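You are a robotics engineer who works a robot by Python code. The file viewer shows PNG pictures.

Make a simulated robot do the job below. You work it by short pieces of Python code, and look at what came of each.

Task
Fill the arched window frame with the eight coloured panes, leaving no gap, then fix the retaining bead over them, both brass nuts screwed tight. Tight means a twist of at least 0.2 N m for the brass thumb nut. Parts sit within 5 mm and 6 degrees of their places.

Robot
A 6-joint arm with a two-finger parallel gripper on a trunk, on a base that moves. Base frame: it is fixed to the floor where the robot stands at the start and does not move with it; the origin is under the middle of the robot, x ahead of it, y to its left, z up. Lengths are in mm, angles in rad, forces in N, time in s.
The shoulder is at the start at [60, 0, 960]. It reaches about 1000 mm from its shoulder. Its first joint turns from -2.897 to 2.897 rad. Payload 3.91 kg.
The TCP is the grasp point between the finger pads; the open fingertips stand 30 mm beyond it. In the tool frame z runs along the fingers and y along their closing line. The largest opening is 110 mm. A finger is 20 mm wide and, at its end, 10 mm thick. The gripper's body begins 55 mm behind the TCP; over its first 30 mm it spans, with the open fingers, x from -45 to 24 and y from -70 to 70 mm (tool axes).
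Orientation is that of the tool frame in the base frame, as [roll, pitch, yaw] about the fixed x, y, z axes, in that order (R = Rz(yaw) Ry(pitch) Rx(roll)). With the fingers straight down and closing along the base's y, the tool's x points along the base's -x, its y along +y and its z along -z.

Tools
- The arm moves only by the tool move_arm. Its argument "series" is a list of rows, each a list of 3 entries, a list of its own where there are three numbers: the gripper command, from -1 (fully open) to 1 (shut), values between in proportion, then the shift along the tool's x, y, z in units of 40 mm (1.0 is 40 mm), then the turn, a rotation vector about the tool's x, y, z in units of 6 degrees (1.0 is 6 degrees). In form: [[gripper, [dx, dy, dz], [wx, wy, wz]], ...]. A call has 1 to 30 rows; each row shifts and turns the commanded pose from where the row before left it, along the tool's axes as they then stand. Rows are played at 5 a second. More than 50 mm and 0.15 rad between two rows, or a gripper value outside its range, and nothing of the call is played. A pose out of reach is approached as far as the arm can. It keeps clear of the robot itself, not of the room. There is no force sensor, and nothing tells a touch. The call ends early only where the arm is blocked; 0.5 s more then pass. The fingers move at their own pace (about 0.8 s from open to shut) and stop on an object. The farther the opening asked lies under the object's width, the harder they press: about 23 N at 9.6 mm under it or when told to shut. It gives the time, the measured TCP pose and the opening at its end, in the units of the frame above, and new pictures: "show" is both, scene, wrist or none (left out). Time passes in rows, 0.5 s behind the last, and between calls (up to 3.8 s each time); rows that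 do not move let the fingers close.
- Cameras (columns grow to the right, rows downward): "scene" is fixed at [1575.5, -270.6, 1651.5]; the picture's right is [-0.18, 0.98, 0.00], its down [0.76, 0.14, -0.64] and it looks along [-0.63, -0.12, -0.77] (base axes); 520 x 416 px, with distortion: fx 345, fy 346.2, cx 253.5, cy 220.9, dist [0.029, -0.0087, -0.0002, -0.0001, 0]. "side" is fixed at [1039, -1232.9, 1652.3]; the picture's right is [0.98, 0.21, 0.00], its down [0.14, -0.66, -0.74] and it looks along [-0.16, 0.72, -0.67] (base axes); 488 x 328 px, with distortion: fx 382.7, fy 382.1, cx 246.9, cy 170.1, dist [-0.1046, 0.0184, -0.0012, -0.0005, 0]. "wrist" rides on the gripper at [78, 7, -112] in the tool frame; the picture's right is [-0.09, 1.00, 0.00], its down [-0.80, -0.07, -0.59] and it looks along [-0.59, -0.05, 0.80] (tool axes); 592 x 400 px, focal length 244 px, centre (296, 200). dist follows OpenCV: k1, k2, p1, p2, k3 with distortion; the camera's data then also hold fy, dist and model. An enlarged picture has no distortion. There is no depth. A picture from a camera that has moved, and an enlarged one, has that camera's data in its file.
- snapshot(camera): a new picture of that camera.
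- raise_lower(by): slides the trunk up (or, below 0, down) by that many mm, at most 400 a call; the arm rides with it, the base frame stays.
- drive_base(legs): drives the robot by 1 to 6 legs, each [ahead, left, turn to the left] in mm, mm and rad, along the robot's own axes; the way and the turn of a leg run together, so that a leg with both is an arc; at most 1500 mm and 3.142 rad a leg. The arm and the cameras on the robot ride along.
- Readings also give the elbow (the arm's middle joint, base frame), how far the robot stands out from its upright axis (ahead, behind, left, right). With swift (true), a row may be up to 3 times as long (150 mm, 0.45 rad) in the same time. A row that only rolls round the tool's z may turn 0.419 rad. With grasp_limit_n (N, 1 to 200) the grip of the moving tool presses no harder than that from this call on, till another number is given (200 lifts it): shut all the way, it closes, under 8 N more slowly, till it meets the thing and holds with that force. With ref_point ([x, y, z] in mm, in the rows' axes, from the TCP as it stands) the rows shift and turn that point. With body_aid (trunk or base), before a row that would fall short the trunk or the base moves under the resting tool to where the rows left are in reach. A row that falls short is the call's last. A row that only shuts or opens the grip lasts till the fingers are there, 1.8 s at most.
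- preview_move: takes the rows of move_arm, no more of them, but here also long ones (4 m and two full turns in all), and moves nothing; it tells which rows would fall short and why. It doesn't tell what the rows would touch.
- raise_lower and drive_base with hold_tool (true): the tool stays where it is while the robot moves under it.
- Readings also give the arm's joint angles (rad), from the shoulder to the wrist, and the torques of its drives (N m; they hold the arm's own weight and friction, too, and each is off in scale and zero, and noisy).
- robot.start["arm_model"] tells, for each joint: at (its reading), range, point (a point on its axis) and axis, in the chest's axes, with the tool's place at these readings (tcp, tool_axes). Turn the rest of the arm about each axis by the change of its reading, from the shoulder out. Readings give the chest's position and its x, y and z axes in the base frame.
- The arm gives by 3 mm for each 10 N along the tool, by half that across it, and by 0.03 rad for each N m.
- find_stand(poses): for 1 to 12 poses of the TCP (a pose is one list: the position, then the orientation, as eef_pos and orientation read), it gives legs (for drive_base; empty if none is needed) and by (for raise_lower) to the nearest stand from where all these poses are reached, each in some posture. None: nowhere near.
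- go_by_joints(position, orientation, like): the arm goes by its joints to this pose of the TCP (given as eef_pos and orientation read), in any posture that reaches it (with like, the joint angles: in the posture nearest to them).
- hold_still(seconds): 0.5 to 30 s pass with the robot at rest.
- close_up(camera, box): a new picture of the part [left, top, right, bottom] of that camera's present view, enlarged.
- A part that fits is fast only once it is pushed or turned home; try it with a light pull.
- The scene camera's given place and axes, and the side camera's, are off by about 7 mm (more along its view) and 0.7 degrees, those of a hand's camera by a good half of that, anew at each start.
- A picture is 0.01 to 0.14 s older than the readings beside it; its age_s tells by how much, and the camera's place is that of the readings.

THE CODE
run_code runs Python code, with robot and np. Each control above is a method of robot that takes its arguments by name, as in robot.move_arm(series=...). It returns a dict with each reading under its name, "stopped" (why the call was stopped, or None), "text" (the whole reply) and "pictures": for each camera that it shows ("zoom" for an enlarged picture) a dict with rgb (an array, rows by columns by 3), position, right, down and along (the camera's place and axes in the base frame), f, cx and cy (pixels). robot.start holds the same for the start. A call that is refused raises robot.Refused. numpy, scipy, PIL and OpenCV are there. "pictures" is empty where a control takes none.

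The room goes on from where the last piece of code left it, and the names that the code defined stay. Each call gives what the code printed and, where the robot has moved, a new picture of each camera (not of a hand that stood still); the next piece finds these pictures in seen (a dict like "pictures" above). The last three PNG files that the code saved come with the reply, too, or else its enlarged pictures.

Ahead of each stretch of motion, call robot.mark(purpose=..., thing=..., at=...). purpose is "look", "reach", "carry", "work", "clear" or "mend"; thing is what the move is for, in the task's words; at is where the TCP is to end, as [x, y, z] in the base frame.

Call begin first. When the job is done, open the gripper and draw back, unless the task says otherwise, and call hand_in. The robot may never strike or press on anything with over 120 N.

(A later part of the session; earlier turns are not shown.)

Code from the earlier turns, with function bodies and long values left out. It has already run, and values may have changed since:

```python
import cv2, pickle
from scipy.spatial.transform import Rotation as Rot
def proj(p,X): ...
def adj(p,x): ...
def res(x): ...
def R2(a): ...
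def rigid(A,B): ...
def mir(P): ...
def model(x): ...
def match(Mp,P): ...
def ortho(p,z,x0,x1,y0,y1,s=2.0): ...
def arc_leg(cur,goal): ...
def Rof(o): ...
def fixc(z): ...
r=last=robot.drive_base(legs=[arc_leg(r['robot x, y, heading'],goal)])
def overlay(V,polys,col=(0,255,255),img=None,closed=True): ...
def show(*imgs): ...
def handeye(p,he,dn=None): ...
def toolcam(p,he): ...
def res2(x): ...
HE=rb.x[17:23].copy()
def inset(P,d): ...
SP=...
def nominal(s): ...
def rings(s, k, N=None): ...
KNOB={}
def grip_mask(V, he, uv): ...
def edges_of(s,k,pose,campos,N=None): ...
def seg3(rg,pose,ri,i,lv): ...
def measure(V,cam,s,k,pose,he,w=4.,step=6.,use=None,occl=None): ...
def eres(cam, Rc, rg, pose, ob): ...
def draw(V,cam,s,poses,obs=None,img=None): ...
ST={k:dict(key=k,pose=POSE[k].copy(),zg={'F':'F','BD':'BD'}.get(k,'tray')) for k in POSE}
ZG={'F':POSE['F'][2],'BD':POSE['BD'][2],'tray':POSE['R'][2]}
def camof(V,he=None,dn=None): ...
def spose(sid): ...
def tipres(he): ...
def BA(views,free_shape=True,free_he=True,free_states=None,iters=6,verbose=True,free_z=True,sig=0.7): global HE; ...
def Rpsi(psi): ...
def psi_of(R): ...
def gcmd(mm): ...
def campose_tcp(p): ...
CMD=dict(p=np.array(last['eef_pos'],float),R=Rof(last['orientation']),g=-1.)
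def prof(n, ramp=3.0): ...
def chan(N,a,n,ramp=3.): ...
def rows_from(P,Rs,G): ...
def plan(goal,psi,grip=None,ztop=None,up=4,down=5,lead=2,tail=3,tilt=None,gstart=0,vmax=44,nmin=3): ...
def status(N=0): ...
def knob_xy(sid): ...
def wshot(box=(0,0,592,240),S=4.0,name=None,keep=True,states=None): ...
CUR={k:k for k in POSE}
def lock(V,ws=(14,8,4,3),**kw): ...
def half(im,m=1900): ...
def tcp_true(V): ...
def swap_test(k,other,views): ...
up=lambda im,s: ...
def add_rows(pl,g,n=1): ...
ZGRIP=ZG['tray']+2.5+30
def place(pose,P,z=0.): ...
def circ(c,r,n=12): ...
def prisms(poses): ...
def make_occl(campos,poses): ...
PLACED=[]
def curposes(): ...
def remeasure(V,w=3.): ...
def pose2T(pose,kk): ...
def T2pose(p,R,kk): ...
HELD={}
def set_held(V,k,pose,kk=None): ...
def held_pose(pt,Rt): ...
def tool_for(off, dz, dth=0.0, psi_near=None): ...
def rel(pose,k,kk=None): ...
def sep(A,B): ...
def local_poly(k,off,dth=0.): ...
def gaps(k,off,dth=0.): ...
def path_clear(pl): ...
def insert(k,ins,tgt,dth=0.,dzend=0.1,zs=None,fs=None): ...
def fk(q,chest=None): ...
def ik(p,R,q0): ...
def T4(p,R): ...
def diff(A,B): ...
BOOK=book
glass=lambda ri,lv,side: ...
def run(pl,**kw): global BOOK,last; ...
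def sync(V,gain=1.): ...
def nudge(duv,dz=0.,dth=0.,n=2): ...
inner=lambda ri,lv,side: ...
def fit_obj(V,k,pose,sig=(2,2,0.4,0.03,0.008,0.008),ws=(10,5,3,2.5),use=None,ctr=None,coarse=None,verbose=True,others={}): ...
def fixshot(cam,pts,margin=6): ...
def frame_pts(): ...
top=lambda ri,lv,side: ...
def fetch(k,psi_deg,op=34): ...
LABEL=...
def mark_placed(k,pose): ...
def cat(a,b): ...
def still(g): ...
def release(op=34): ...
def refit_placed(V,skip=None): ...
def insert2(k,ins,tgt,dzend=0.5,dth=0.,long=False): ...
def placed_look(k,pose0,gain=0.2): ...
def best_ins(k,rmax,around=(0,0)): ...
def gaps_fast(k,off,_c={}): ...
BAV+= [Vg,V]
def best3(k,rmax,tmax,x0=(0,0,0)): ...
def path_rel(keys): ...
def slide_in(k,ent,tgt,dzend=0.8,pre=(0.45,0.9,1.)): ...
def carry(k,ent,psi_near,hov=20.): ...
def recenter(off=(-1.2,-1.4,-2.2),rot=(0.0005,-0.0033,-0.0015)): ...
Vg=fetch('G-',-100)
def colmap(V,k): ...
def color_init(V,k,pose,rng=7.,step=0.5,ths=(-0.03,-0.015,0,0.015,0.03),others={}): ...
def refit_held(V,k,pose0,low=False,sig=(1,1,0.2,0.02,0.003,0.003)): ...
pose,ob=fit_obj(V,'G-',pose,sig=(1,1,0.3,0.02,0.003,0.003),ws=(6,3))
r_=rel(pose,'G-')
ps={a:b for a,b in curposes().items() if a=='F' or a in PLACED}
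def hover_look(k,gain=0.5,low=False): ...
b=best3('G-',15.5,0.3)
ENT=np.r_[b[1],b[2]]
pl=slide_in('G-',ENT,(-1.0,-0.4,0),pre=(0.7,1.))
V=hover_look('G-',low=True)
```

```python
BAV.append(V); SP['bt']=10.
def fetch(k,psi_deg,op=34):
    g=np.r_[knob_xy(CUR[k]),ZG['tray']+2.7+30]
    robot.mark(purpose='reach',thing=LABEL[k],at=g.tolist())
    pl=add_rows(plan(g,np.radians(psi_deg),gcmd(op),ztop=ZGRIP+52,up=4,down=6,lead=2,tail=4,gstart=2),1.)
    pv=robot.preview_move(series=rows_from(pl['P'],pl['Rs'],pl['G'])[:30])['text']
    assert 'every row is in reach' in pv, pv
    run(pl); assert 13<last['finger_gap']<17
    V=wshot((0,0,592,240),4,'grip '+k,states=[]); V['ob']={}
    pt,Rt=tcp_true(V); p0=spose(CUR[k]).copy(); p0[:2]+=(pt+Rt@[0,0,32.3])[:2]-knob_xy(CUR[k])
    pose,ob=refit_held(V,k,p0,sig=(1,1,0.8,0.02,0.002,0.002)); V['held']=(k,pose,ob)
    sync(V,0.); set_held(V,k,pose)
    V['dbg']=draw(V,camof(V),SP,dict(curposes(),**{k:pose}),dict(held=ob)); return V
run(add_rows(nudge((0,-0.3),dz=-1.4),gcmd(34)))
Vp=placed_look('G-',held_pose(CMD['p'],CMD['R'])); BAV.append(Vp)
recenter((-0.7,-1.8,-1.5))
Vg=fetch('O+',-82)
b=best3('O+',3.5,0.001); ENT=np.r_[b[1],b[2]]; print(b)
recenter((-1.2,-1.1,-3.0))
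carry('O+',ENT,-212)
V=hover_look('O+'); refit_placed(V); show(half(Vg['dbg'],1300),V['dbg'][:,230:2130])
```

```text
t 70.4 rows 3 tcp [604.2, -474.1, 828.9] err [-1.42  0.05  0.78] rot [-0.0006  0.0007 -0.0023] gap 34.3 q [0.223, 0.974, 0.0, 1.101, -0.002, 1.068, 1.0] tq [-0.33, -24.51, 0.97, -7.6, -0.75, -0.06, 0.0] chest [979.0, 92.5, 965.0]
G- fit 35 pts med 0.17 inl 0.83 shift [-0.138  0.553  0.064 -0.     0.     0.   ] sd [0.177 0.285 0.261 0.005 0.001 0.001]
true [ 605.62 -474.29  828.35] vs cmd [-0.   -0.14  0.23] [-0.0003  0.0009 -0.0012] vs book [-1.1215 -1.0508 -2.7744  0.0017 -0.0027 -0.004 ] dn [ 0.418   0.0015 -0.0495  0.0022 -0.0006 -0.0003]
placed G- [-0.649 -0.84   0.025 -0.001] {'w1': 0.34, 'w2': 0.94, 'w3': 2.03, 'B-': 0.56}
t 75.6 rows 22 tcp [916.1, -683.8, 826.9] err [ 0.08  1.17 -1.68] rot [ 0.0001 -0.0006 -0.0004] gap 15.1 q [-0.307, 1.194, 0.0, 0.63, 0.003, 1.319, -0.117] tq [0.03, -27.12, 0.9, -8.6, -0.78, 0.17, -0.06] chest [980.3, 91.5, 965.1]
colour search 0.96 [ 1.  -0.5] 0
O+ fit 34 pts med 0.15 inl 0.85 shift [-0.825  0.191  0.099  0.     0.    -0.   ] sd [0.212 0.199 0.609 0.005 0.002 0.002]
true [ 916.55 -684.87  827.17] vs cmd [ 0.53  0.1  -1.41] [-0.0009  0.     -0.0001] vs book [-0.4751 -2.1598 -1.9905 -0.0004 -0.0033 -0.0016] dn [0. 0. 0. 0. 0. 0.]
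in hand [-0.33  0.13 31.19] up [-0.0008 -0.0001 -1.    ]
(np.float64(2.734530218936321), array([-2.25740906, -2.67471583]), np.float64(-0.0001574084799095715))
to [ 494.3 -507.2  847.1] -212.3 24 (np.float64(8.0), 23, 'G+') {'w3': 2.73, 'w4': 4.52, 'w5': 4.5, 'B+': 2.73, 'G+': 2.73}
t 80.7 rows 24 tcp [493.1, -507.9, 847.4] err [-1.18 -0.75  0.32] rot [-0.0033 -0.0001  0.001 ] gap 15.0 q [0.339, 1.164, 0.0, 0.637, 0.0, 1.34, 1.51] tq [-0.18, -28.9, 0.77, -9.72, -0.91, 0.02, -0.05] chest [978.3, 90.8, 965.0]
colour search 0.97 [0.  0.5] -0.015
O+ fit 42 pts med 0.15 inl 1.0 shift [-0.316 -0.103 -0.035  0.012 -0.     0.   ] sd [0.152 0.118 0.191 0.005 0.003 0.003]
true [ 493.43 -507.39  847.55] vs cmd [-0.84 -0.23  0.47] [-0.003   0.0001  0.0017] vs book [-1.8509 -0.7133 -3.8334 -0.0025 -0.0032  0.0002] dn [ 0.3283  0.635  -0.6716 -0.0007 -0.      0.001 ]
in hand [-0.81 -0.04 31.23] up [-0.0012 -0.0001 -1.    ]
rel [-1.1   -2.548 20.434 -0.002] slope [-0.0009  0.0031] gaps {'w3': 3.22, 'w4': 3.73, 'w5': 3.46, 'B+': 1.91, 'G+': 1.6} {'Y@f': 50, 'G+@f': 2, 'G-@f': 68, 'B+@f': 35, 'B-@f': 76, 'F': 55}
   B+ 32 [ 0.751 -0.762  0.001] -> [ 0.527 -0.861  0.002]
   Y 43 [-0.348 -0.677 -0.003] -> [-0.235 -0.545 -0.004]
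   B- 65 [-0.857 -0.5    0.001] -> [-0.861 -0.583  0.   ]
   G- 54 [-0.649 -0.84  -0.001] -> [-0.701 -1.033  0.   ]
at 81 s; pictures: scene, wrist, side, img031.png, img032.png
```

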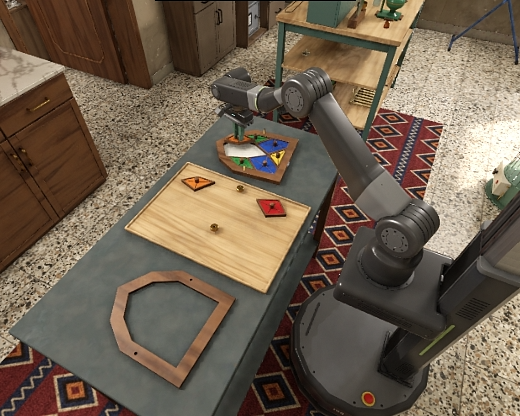

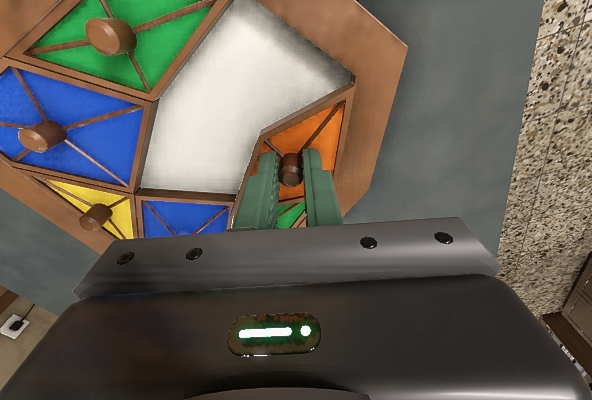

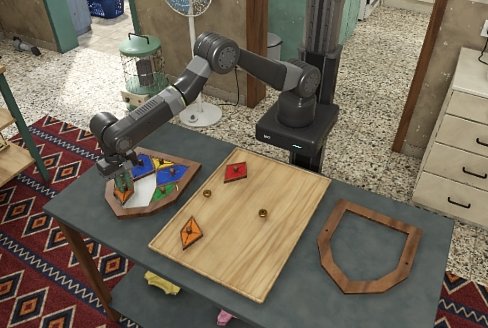

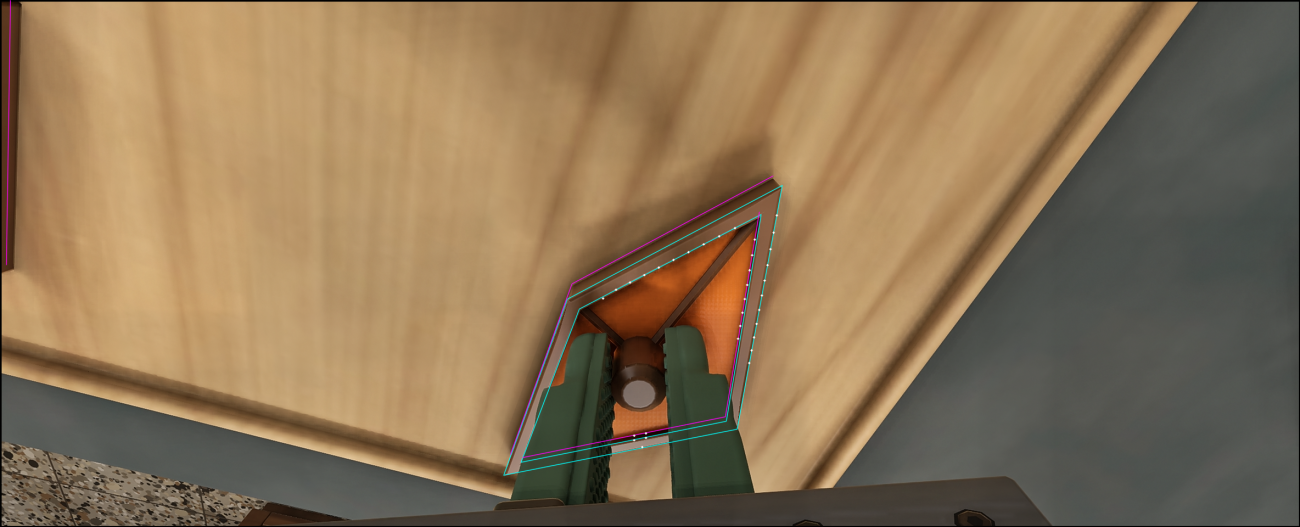

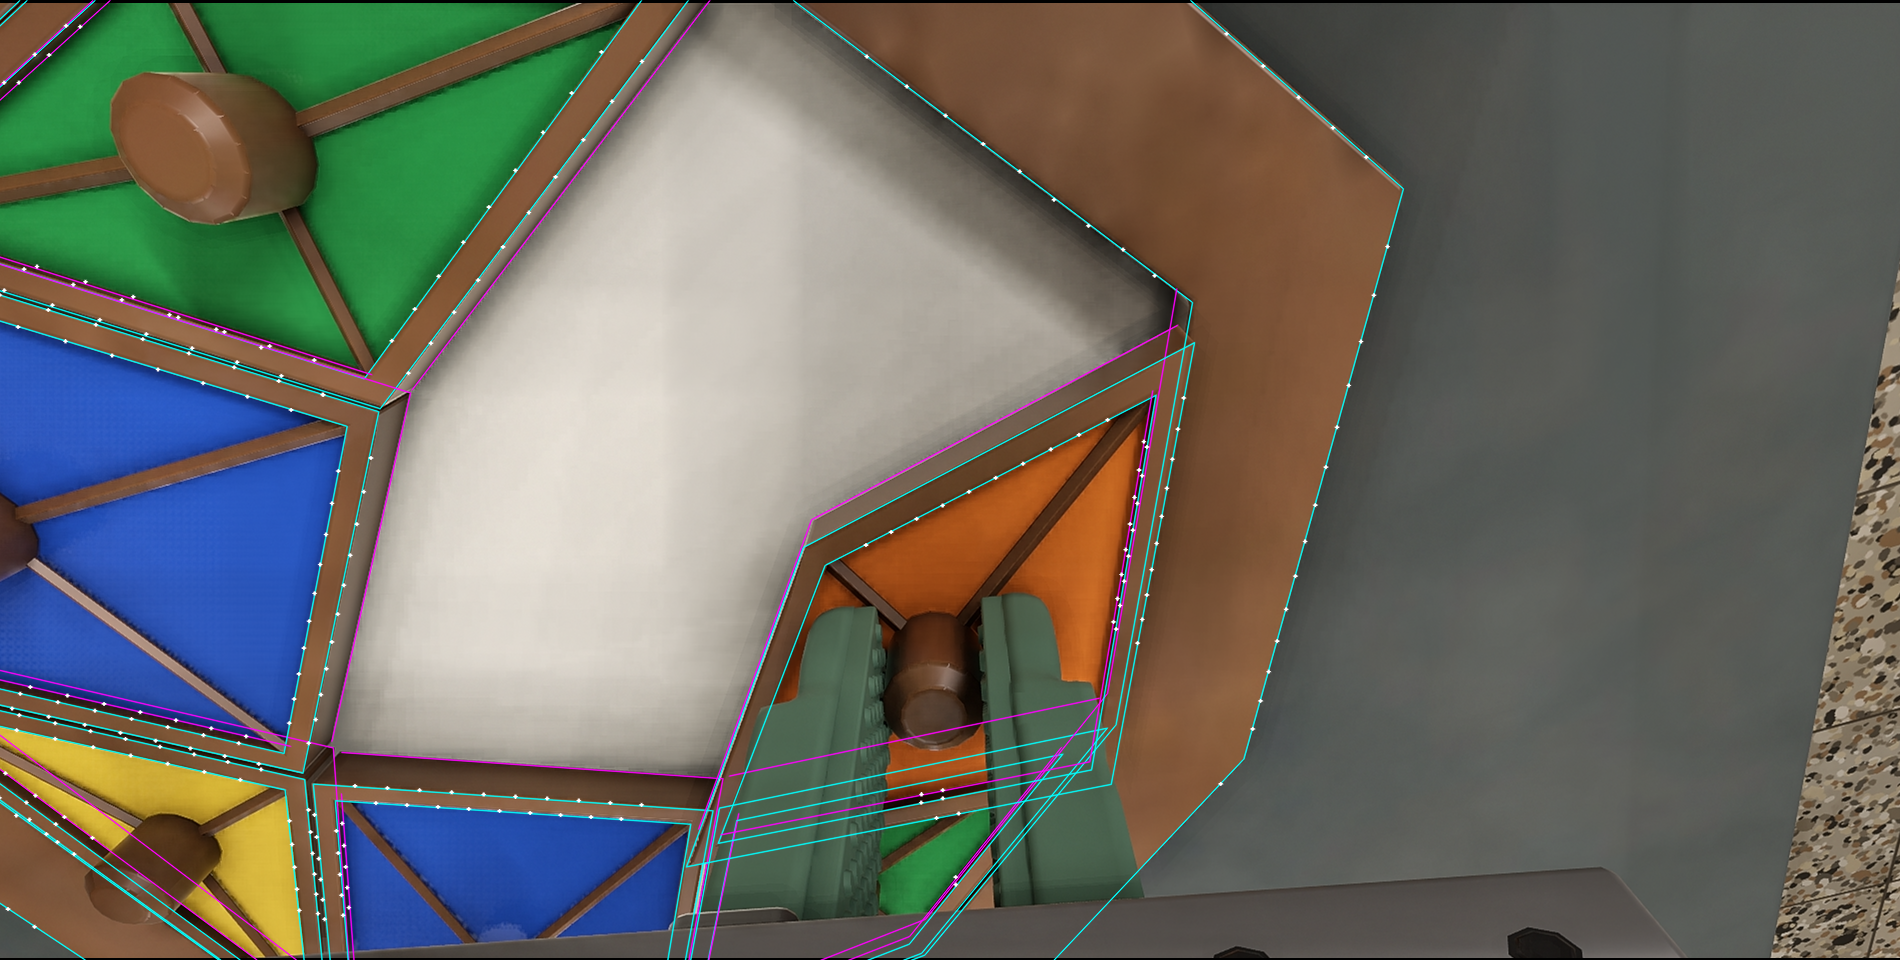

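```python
BAV.append(V)
b=best3('O+',4,0.001); ENT=np.r_[b[1],b[2]]; print(b)
run(insert2('O+',ENT[:2],(1.7,0.2),dzend=0.7))
V=hover_look('O+',low=True); refit_placed(V); show(V['dbg'][:,230:2130])
```

```text
(np.float64(2.78016203167142), array([-2.67697597, -2.97217086]), np.float64(-0.0010000025716009864))
t 82.6 rows 8 tcp [490.4, -508.4, 828.5] err [0.17 1.33 0.68] rot [ 0.0009 -0.0032 -0.0056] gap 15.0 q [0.34, 1.197, 0.0, 0.623, 0.0, 1.326, 1.51] tq [0.06, -28.29, 0.74, -10.68, -1.28, -0.98, -0.09] chest [980.2, 92.1, 964.4]
colour search 0.97 [ 0.  -0.5] 0
O+ fit 22 pts med 0.47 inl 1.0 shift [-0.027  0.461 -0.025  0.001 -0.     0.   ] sd [0.188 0.344 0.196 0.006 0.003 0.003]
true [ 491.07 -509.26  829.03] vs cmd [0.84 0.47 1.21] [ 0.0006 -0.0021 -0.0028] vs book [-0.524  -0.1401 -2.8665 -0.0004 -0.0054 -0.0034] dn [ 0.0189  1.4866  1.142  -0.0002  0.0013  0.0025]
in hand [-0.81  0.01 31.25] up [-0.0016 -0.     -1.    ]
rel [ 0.905 -0.394  1.885 -0.002] slope [-0.0024 -0.0008] gaps {'w3': 2.39, 'w4': 0.85, 'w5': 0.63, 'B+': 1.76, 'G+': 0.17} {'Y@f': 44, 'G+@f': 1, 'G-@f': 42, 'B+@f': 28, 'B-@f': 67, 'F': 46}
   B+ 23 [ 0.527 -0.861  0.002] -> [ 0.504 -0.837  0.003]
   Y 35 [-0.235 -0.545 -0.004] -> [-0.218 -0.548 -0.004]
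   B- 57 [-0.861 -0.583  0.   ] -> [-0.884 -0.532  0.001]
   G- 39 [-0.701 -1.033  0.   ] -> [-0.719 -1.03   0.001]
at 83 s; pictures: scene, wrist, side, img033.png
```

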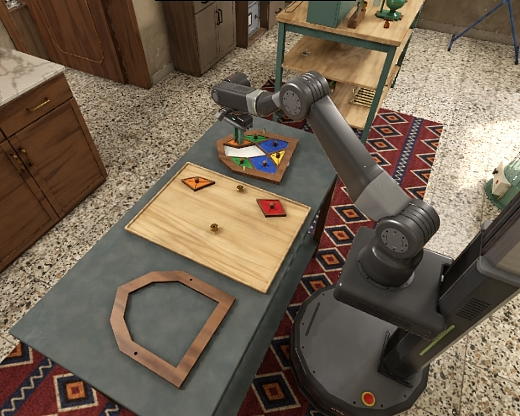

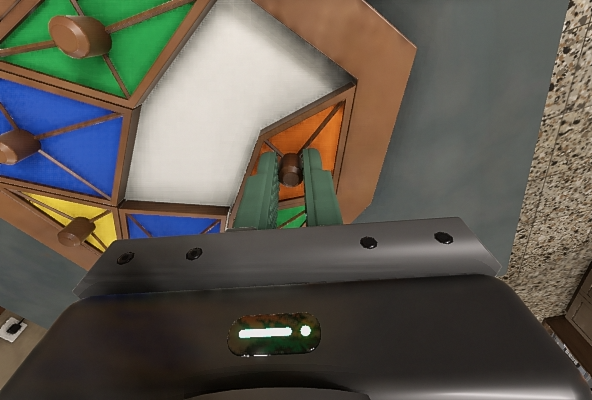

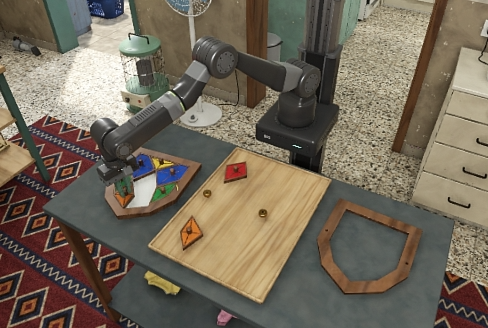

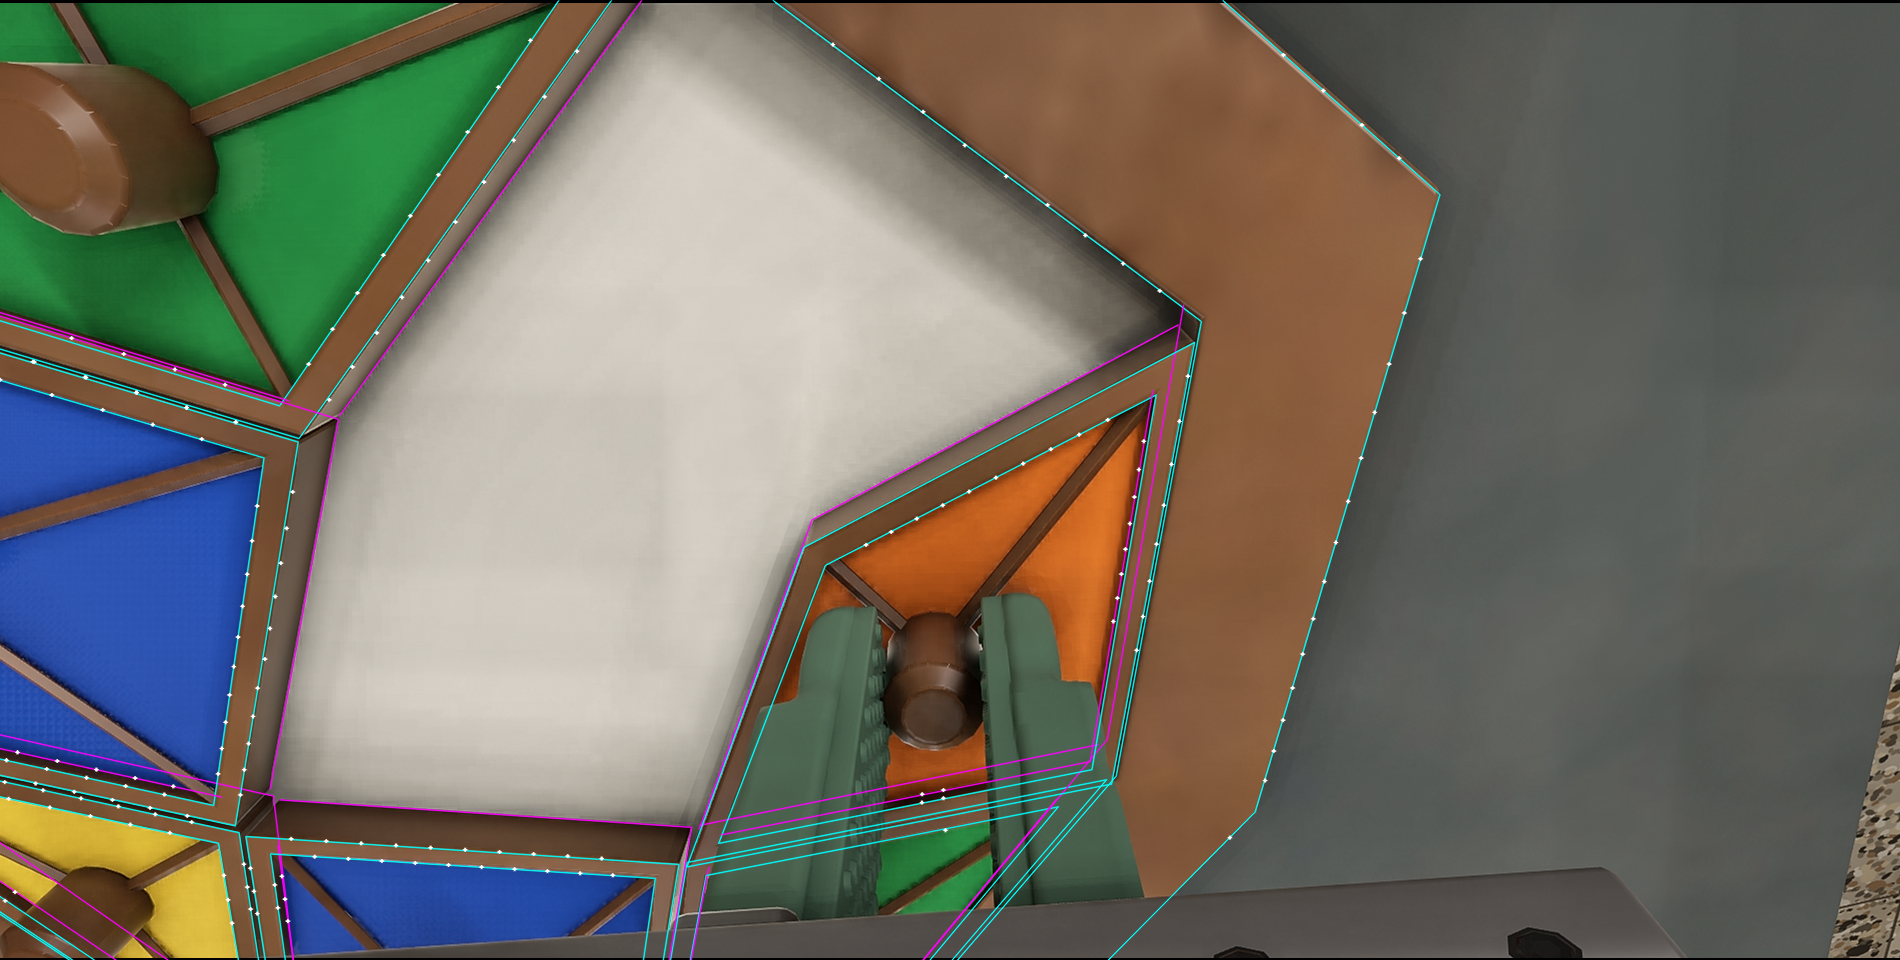

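```python
BAV.append(V)
def check_frame(show_=True):
    US=fixshot('scene',frame_pts()); UD=fixshot('side',frame_pts())
    for U in (US,UD): fit_obj(U,'F',spose('F'),sig=(3,3,0.001,0.03,1e-5,1e-5),ws=(4,2.5),use=lambda ri,lv,side: lv==0 and ri==0,ctr=np.array([0,110.]))
    if show_: show(up(US['rgb'],2.5),up(UD['rgb'],2.5))
    return US,UD
US,UD=check_frame()
for U in (US,UD):
    for j in ('G+','G-'):
        try:
            pose,ob=fit_obj(U,j,spose(CUR[j]),sig=(1,1,0.01,0.02,1e-4,1e-4),ws=(3,2),use=inner); print('   ',j,rel(pose,j).round(3))
        except Exception as ex: print(ex)
z=robot.close_up(camera='wrist',box=[250,150,398,250])['pictures']['zoom']; show(up(z['rgb'],2))
```

```text
F fit 194 pts med 0.11 inl 1.0 shift [ 0.177  0.213  0.    -0.     0.    -0.   ] sd [0.172 0.143 0.001 0.002 0.    0.   ]
F fit 202 pts med 0.17 inl 0.93 shift [ 0.105 -0.124 -0.     0.003 -0.     0.   ] sd [0.129 0.136 0.001 0.002 0.    0.   ]
G+ fit 46 pts med 0.12 inl 1.0 shift [-0.471  0.036  0.     0.003 -0.    -0.   ] sd [0.369 0.63  0.01  0.013 0.    0.   ]
    G+ [ 0.701 -0.068 -0.039  0.004]
G- fit 47 pts med 0.35 inl 0.72 shift [ 0.059 -0.081 -0.     0.006  0.    -0.   ] sd [0.449 0.718 0.01  0.01  0.    0.   ]
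    G- [-0.79  -0.96  -0.039  0.006]
G+ fit 20 pts med 0.48 inl 0.9 shift [-0.088  0.169  0.    -0.002 -0.     0.   ] sd [0.59  0.801 0.01  0.015 0.    0.   ]
    G+ [ 0.345 -0.263 -0.039 -0.001]
G- fit 47 pts med 0.17 inl 1.0 shift [ 0.065 -0.382 -0.     0.001  0.    -0.   ] sd [0.332 0.623 0.01  0.008 0.    0.   ]
    G- [-0.846 -0.664 -0.039  0.001]
at 83 s; pictures: img034.png, img035.png, img036.png
```

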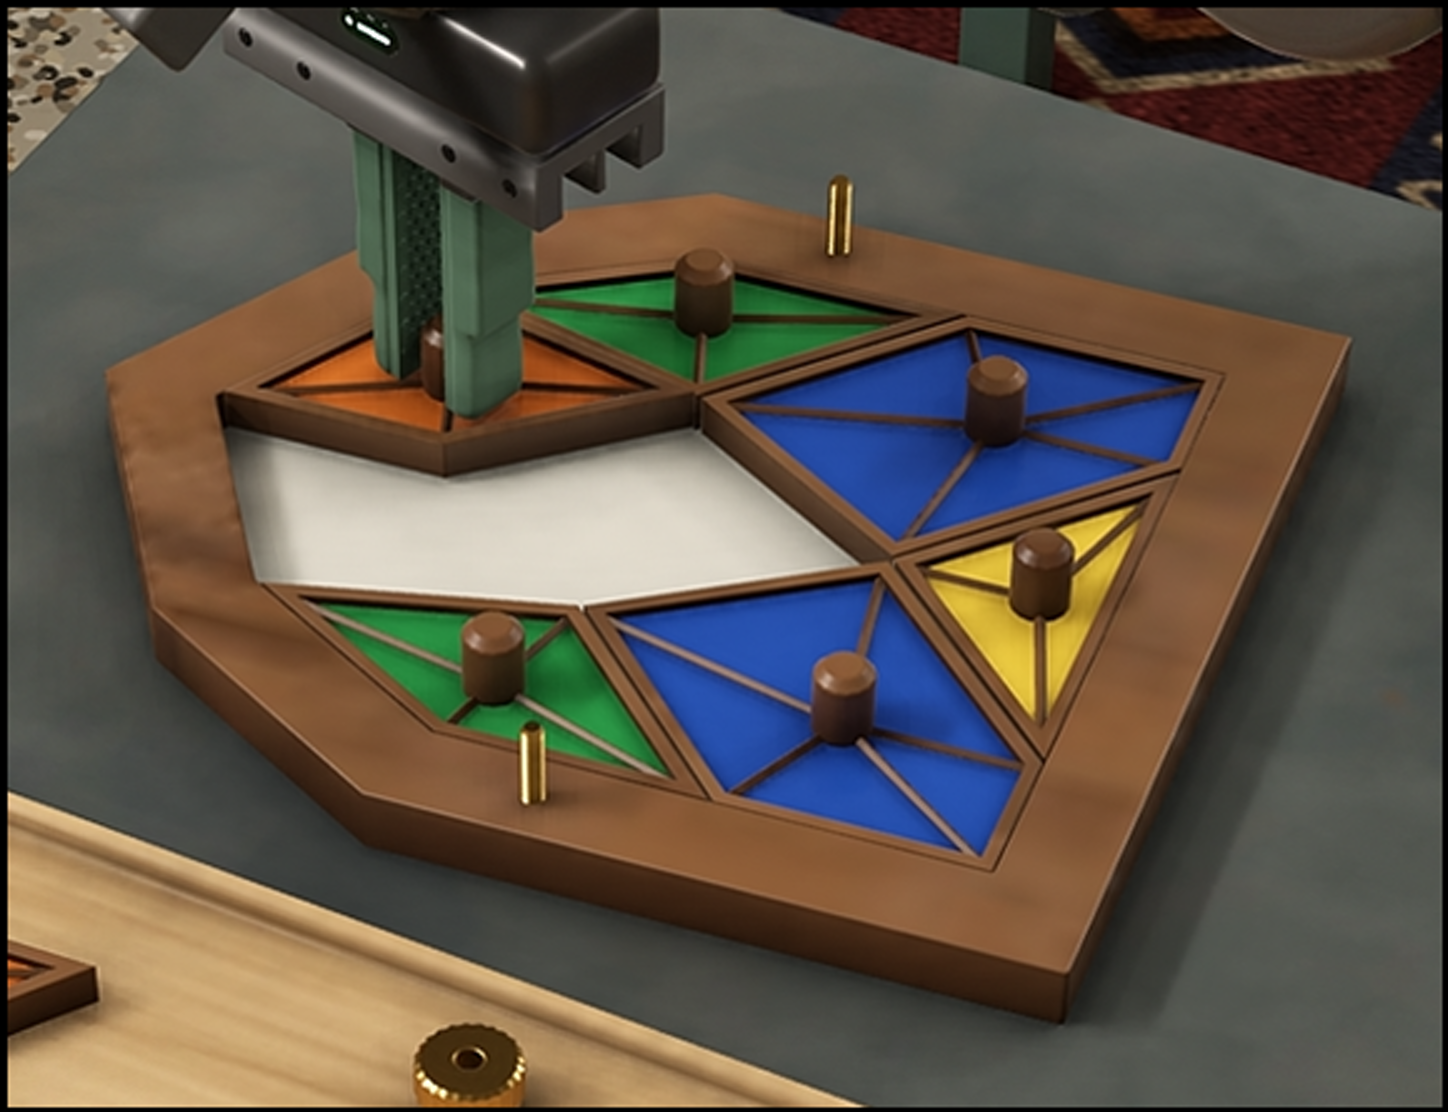

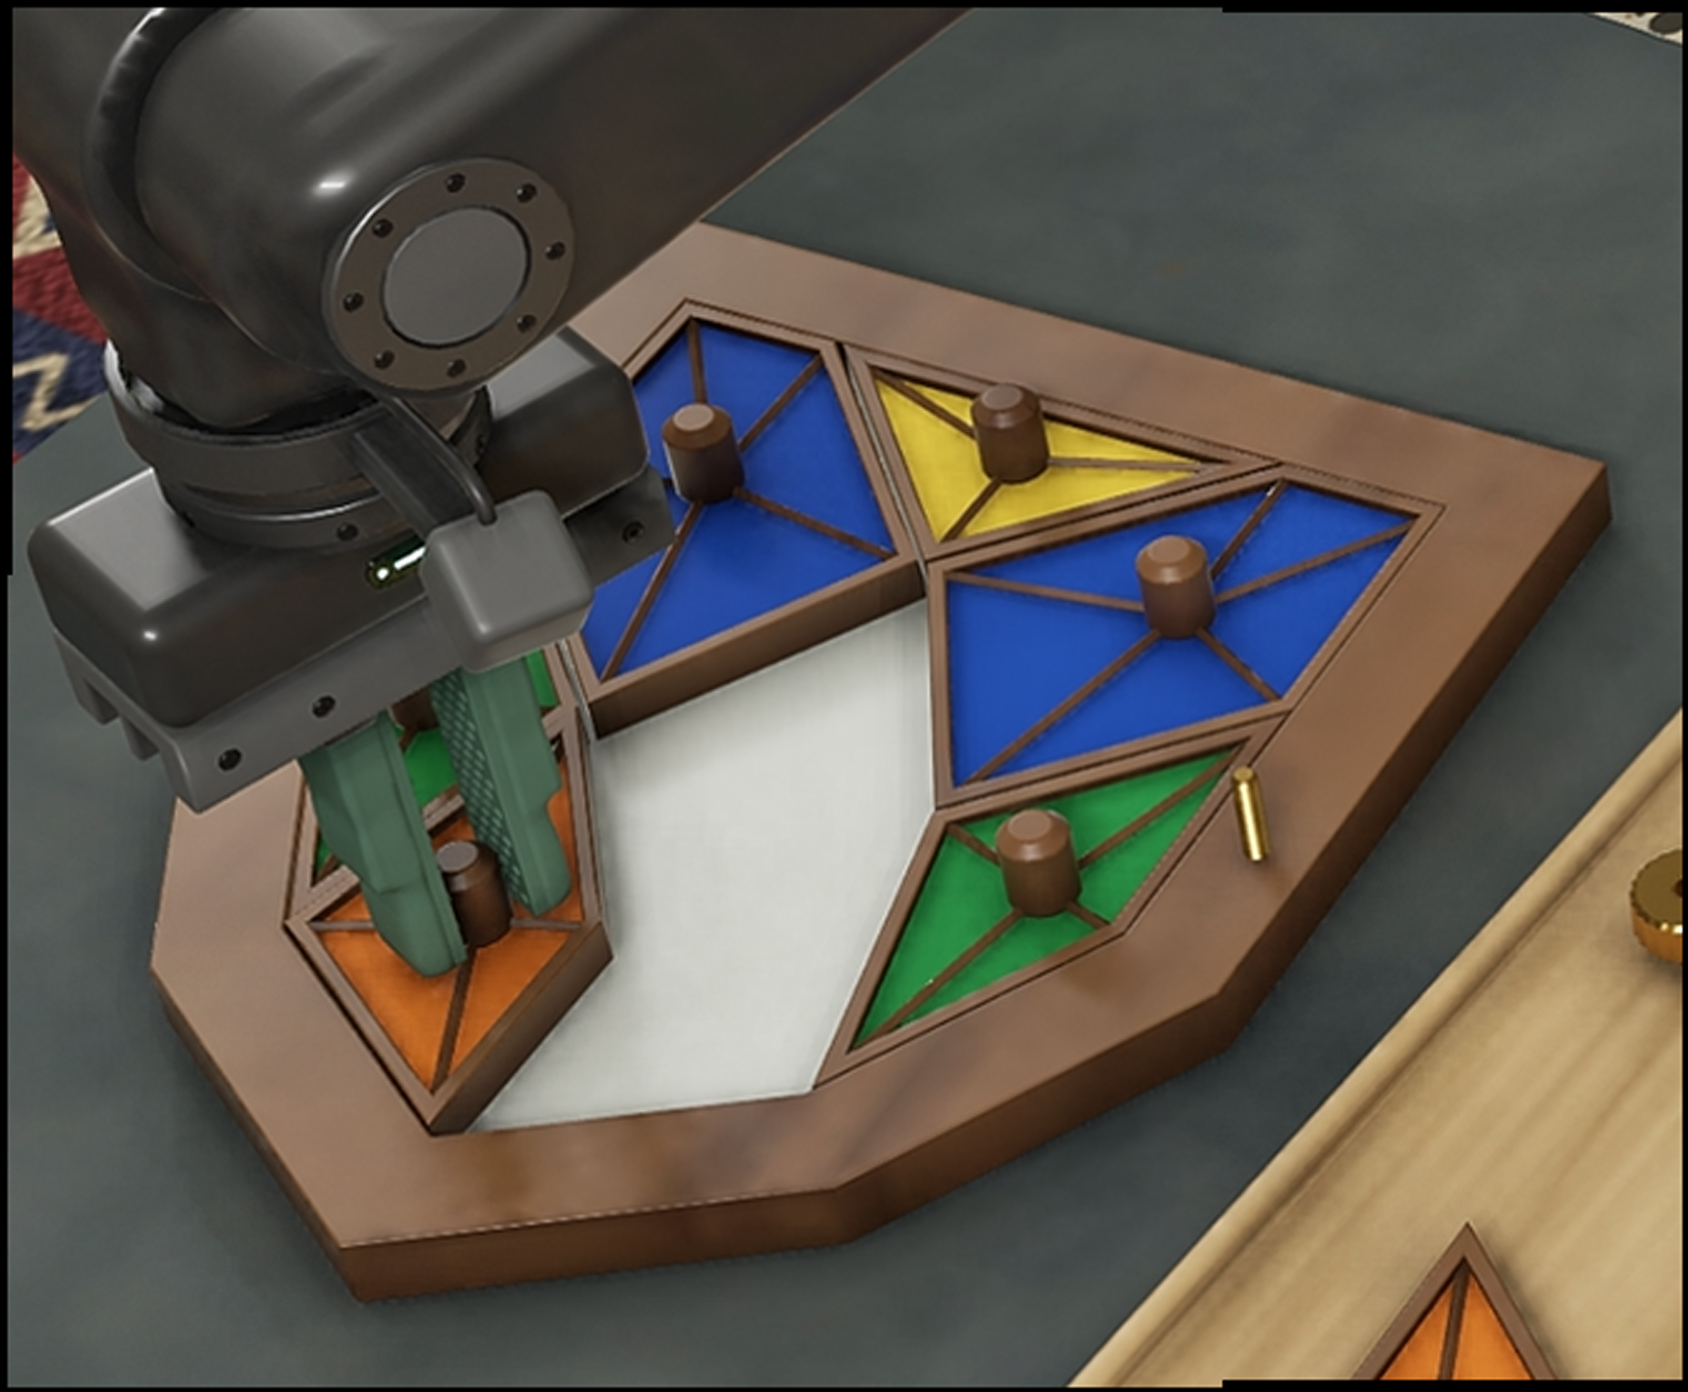

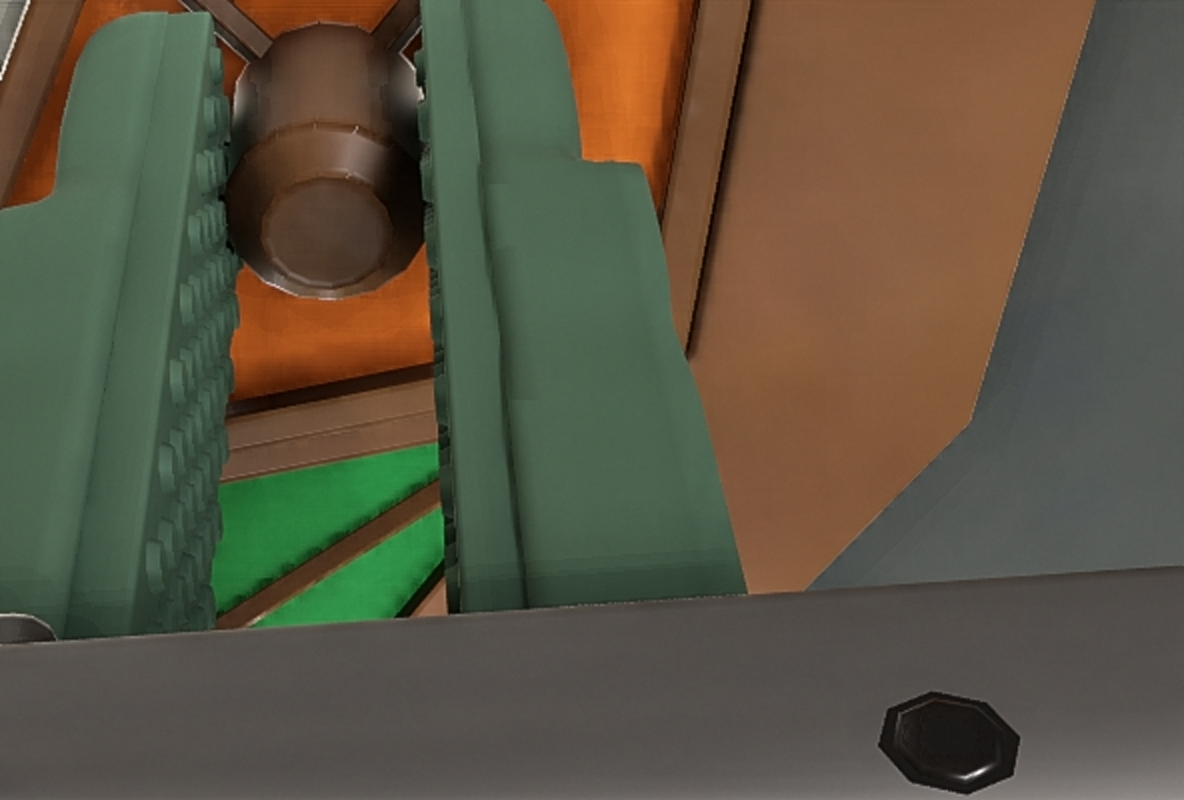

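```python
ST['G+@f']['pose'][:2]+=R2(spose('F')[3])@np.array([0.4,0.0])
run(add_rows(nudge((0,0),dz=-1.2),gcmd(34)))
Vp=placed_look('O+',V['held'][1]); BAV.append(Vp)
for rm,tm in ((3,0.02),(6,0.1),(10,0.2),(16,0.3),(22,0.45)): b=best3('O-',rm,tm); print(rm,tm,b,gaps('O-',b[1],b[2]))
show(Vp['dbg'][:,230:2130])
```

```text
t 83.4 rows 3 tcp [488.1, -511.4, 827.0] err [-2.55 -1.91 -0.22] rot [-0.0002 -0.0016 -0.0042] gap 34.0 q [0.34, 1.201, 0.0, 0.616, 0.0, 1.328, 1.511] tq [-0.03, -27.54, 0.8, -8.74, -0.77, -0.23, -0.09] chest [979.7, 91.6, 964.4]
O+ fit 29 pts med 0.11 inl 0.97 shift [-0.077  0.135  0.041 -0.     0.    -0.   ] sd [0.236 0.669 0.275 0.006 0.001 0.001]
true [ 489.45 -510.77  827.99] vs cmd [-1.19 -1.28  0.77] [-0.0014 -0.0005 -0.0019] vs book [-2.1343 -1.6558 -2.7068 -0.0021 -0.0049 -0.004 ] dn [ 0.1381 -0.9682 -0.1533  0.      0.0009  0.0004]
placed O+ [ 1.003 -0.514  0.002 -0.002] {'w3': 2.55, 'w4': 0.88, 'w5': 0.61, 'B+': 1.75, 'G+': 0.42}
3 0.02 (np.float64(1.849060966487297), array([ 0.1308359 , -1.05343644]), np.float64(0.0006996748523104216)) {'w2': 1.85, 'w3': 2.01, 'w4': 2.43, 'B-': 1.93, 'G-': 1.85, 'O+': 1.85}
6 0.1 (np.float64(1.8490609846583297), array([ 0.13083591, -1.05343642]), np.float64(0.0006996745739364271)) {'w2': 1.85, 'w3': 2.01, 'w4': 2.43, 'B-': 1.93, 'G-': 1.85, 'O+': 1.85}
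10 0.2 (np.float64(1.8490609617510216), array([ 0.13083592, -1.05343635]), np.float64(0.0006996765708400338)) {'w2': 1.85, 'w3': 2.01, 'w4': 2.43, 'B-': 1.93, 'G-': 1.85, 'O+': 1.85}
16 0.3 (np.float64(1.8490609811163594), array([ 0.13083591, -1.05343641]), np.float64(0.0006996748825659065)) {'w2': 1.85, 'w3': 2.01, 'w4': 2.43, 'B-': 1.93, 'G-': 1.85, 'O+': 1.85}
22 0.45 (np.float64(1.849060983692354), array([ 0.13083591, -1.05343643]), np.float64(0.000699674560292151)) {'w2': 1.85, 'w3': 2.01, 'w4': 2.43, 'B-': 1.93, 'G-': 1.85, 'O+': 1.85}
at 83 s; pictures: scene, wrist, side, img037.png
```

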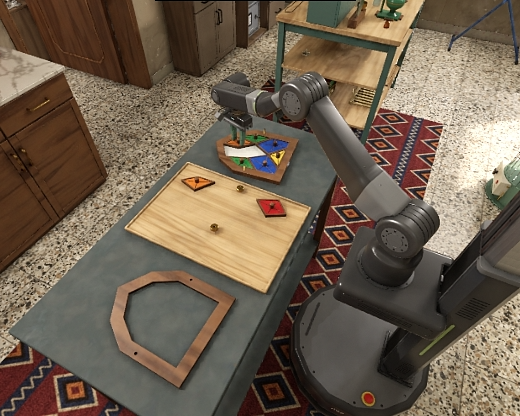

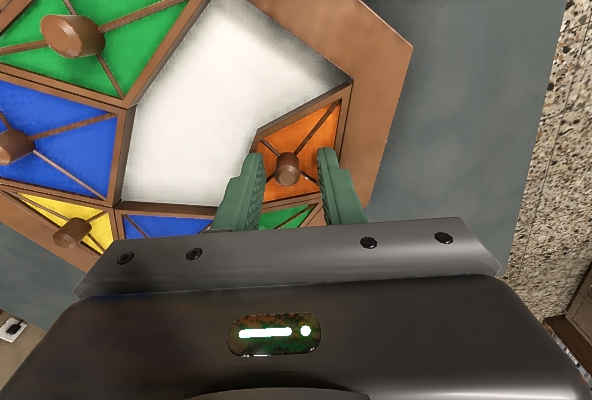

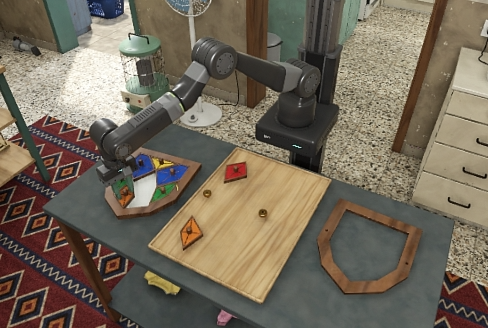

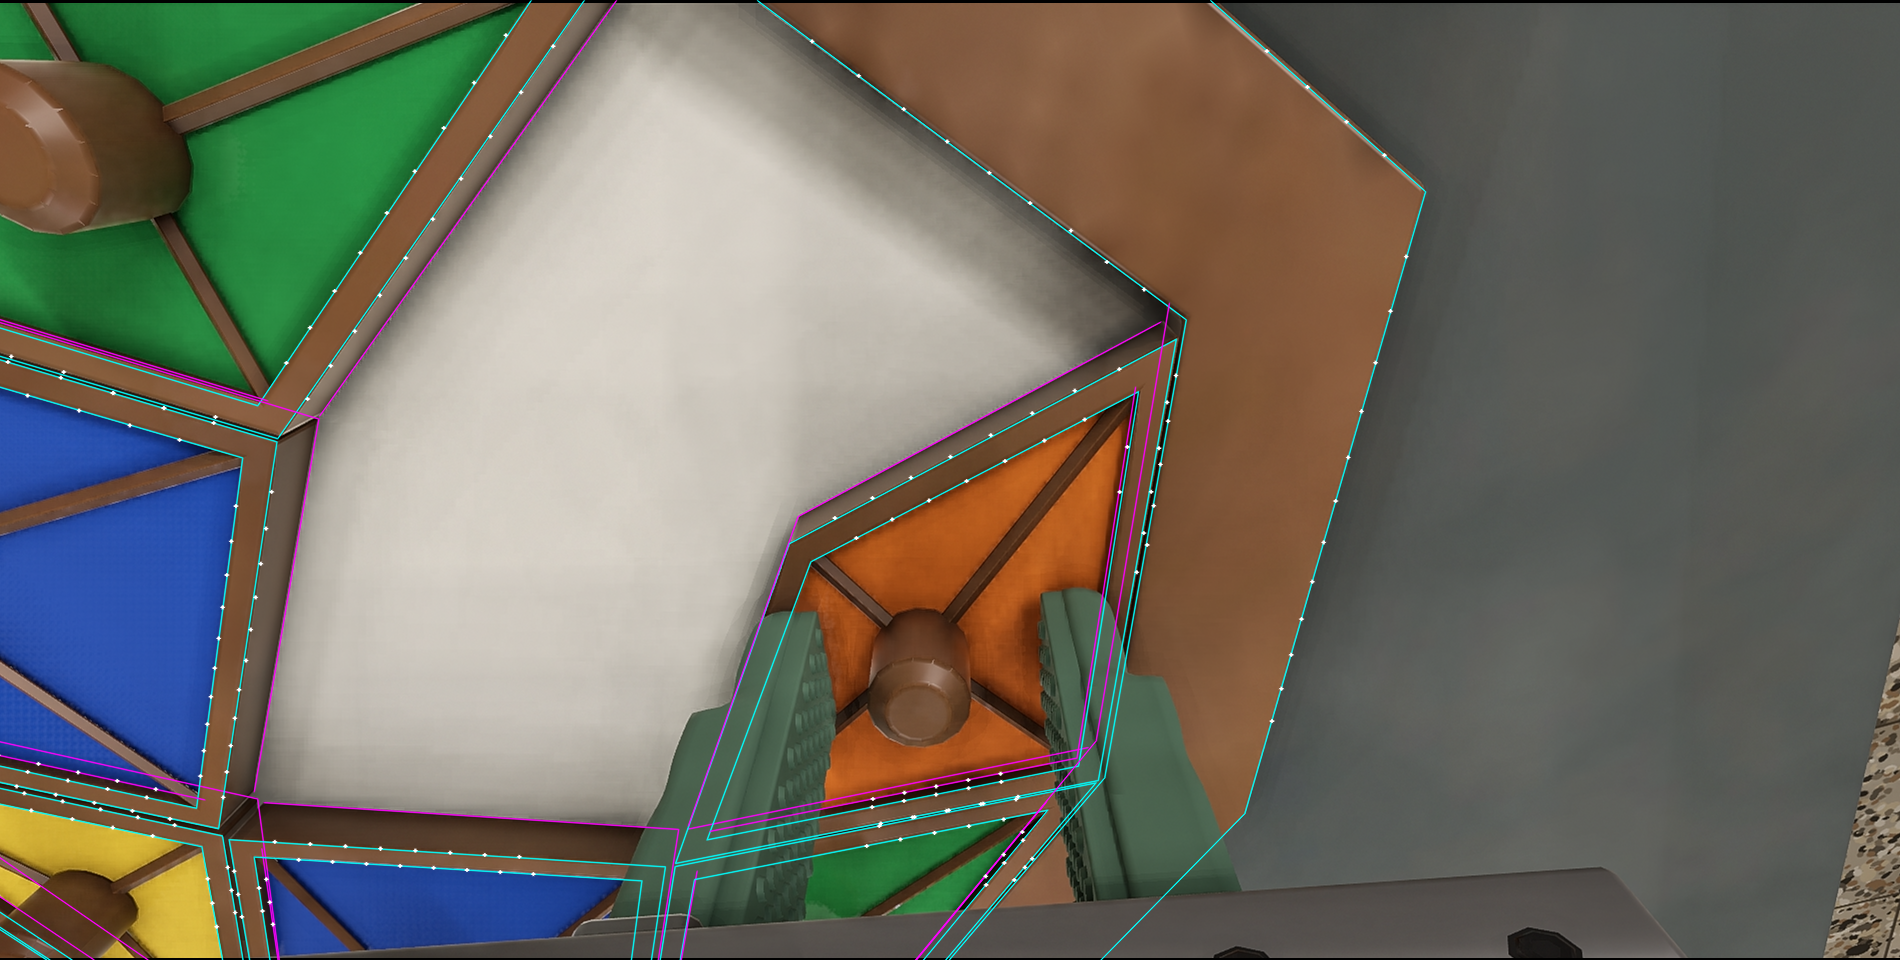

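```python
recenter((-0.7,-1.7,-2.2))
Vg=fetch('O-',-138)
b=best3('O-',3,0.01); ENT=np.r_[b[1],b[2]]; print(b)
recenter((-1.2,-1.0,-3.2))
carry('O-',ENT,-175,hov=17.)
V=hover_look('O-',gain=0.); refit_placed(V); show(half(Vg['dbg'],1300),V['dbg'][:,230:2130])
```

```text
t 88.6 rows 19 tcp [734.9, -609.2, 827.9] err [-1.1   0.52 -0.68] rot [-0.0009  0.0019 -0.002 ] gap 15.0 q [-0.038, 1.103, 0.0, 0.824, 0.0, 1.215, 0.593] tq [0.97, -24.94, 0.92, -7.97, -0.87, 0.04, -0.06] chest [980.1, 92.2, 965.1]
colour search 0.94 [0.5 0.5] -0.015
O- fit 57 pts med 0.29 inl 0.89 shift [-0.324 -0.142 -0.499  0.011  0.     0.   ] sd [0.105 0.109 0.326 0.003 0.002 0.002]
true [ 734.81 -610.3   828.4 ] vs cmd [-1.19 -0.57 -0.18] [-0.002   0.0017 -0.0005] vs book [-2.0372 -2.641  -1.6164 -0.0015 -0.0016 -0.002 ] dn [0. 0. 0. 0. 0. 0.]
in hand [ 0.37 -0.15 33.02] up [-0.0024  0.0002 -1.    ]
(np.float64(1.8490609835285419), array([ 0.13083591, -1.05343642]), np.float64(0.000699674492417678))
to [ 544.4 -517.5  845.9] -173.7 13 (np.float64(5.0), 12, 'G-') {'w2': 1.85, 'w3': 2.01, 'w4': 2.43, 'B-': 1.93, 'G-': 1.85, 'O+': 1.85}
t 92.1 rows 13 tcp [542.0, -517.7, 845.8] err [-2.45 -0.21 -0.11] rot [-0.0021 -0.0036 -0.0034] gap 15.0 q [0.272, 1.105, 0.0, 0.766, 0.0, 1.272, 0.906] tq [-0.52, -27.76, 0.92, -8.9, -0.94, -0.01, 0.0] chest [979.7, 92.4, 964.5]
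colour search 0.95 [0. 0.] 0.015
O- fit 58 pts med 0.22 inl 0.97 shift [ 0.103 -0.323  0.125 -0.011  0.    -0.   ] sd [0.099 0.08  0.177 0.002 0.003 0.003]
true [ 543.56 -517.08  845.65] vs cmd [-0.89  0.41 -0.27] [ 0.0002 -0.0019 -0.0003] vs book [-2.0179 -0.31   -4.0529  0.0007 -0.0052 -0.0018] dn [ 1.1625 -0.0892  0.1166  0.0005  0.0006 -0.0007]
in hand [ 0.44  0.18 32.9 ] up [-0.002   0.0006 -1.    ]
rel [ 0.86  -1.029 16.858  0.005] slope [-0.0014 -0.0009] gaps {'w2': 2.48, 'w3': 2.16, 'w4': 2.05, 'B-': 2.74, 'G-': 2.46, 'O+': 1.09} {'Y@f': 51, 'G+@f': 7, 'G-@f': 58, 'B+@f': 70, 'B-@f': 62, 'O+@f': 2, 'F': 55}
   B+ 59 [ 0.504 -0.837  0.003] -> [ 0.46  -0.912  0.002]
   Y 42 [-0.218 -0.548 -0.004] -> [-0.248 -0.566 -0.004]
   B- 53 [-0.884 -0.532  0.001] -> [-0.768 -0.448 -0.   ]
   G- 65 [-0.719 -1.03   0.001] -> [-0.856 -0.461  0.001]
at 92 s; pictures: scene, wrist, side, img038.png, img039.png
```

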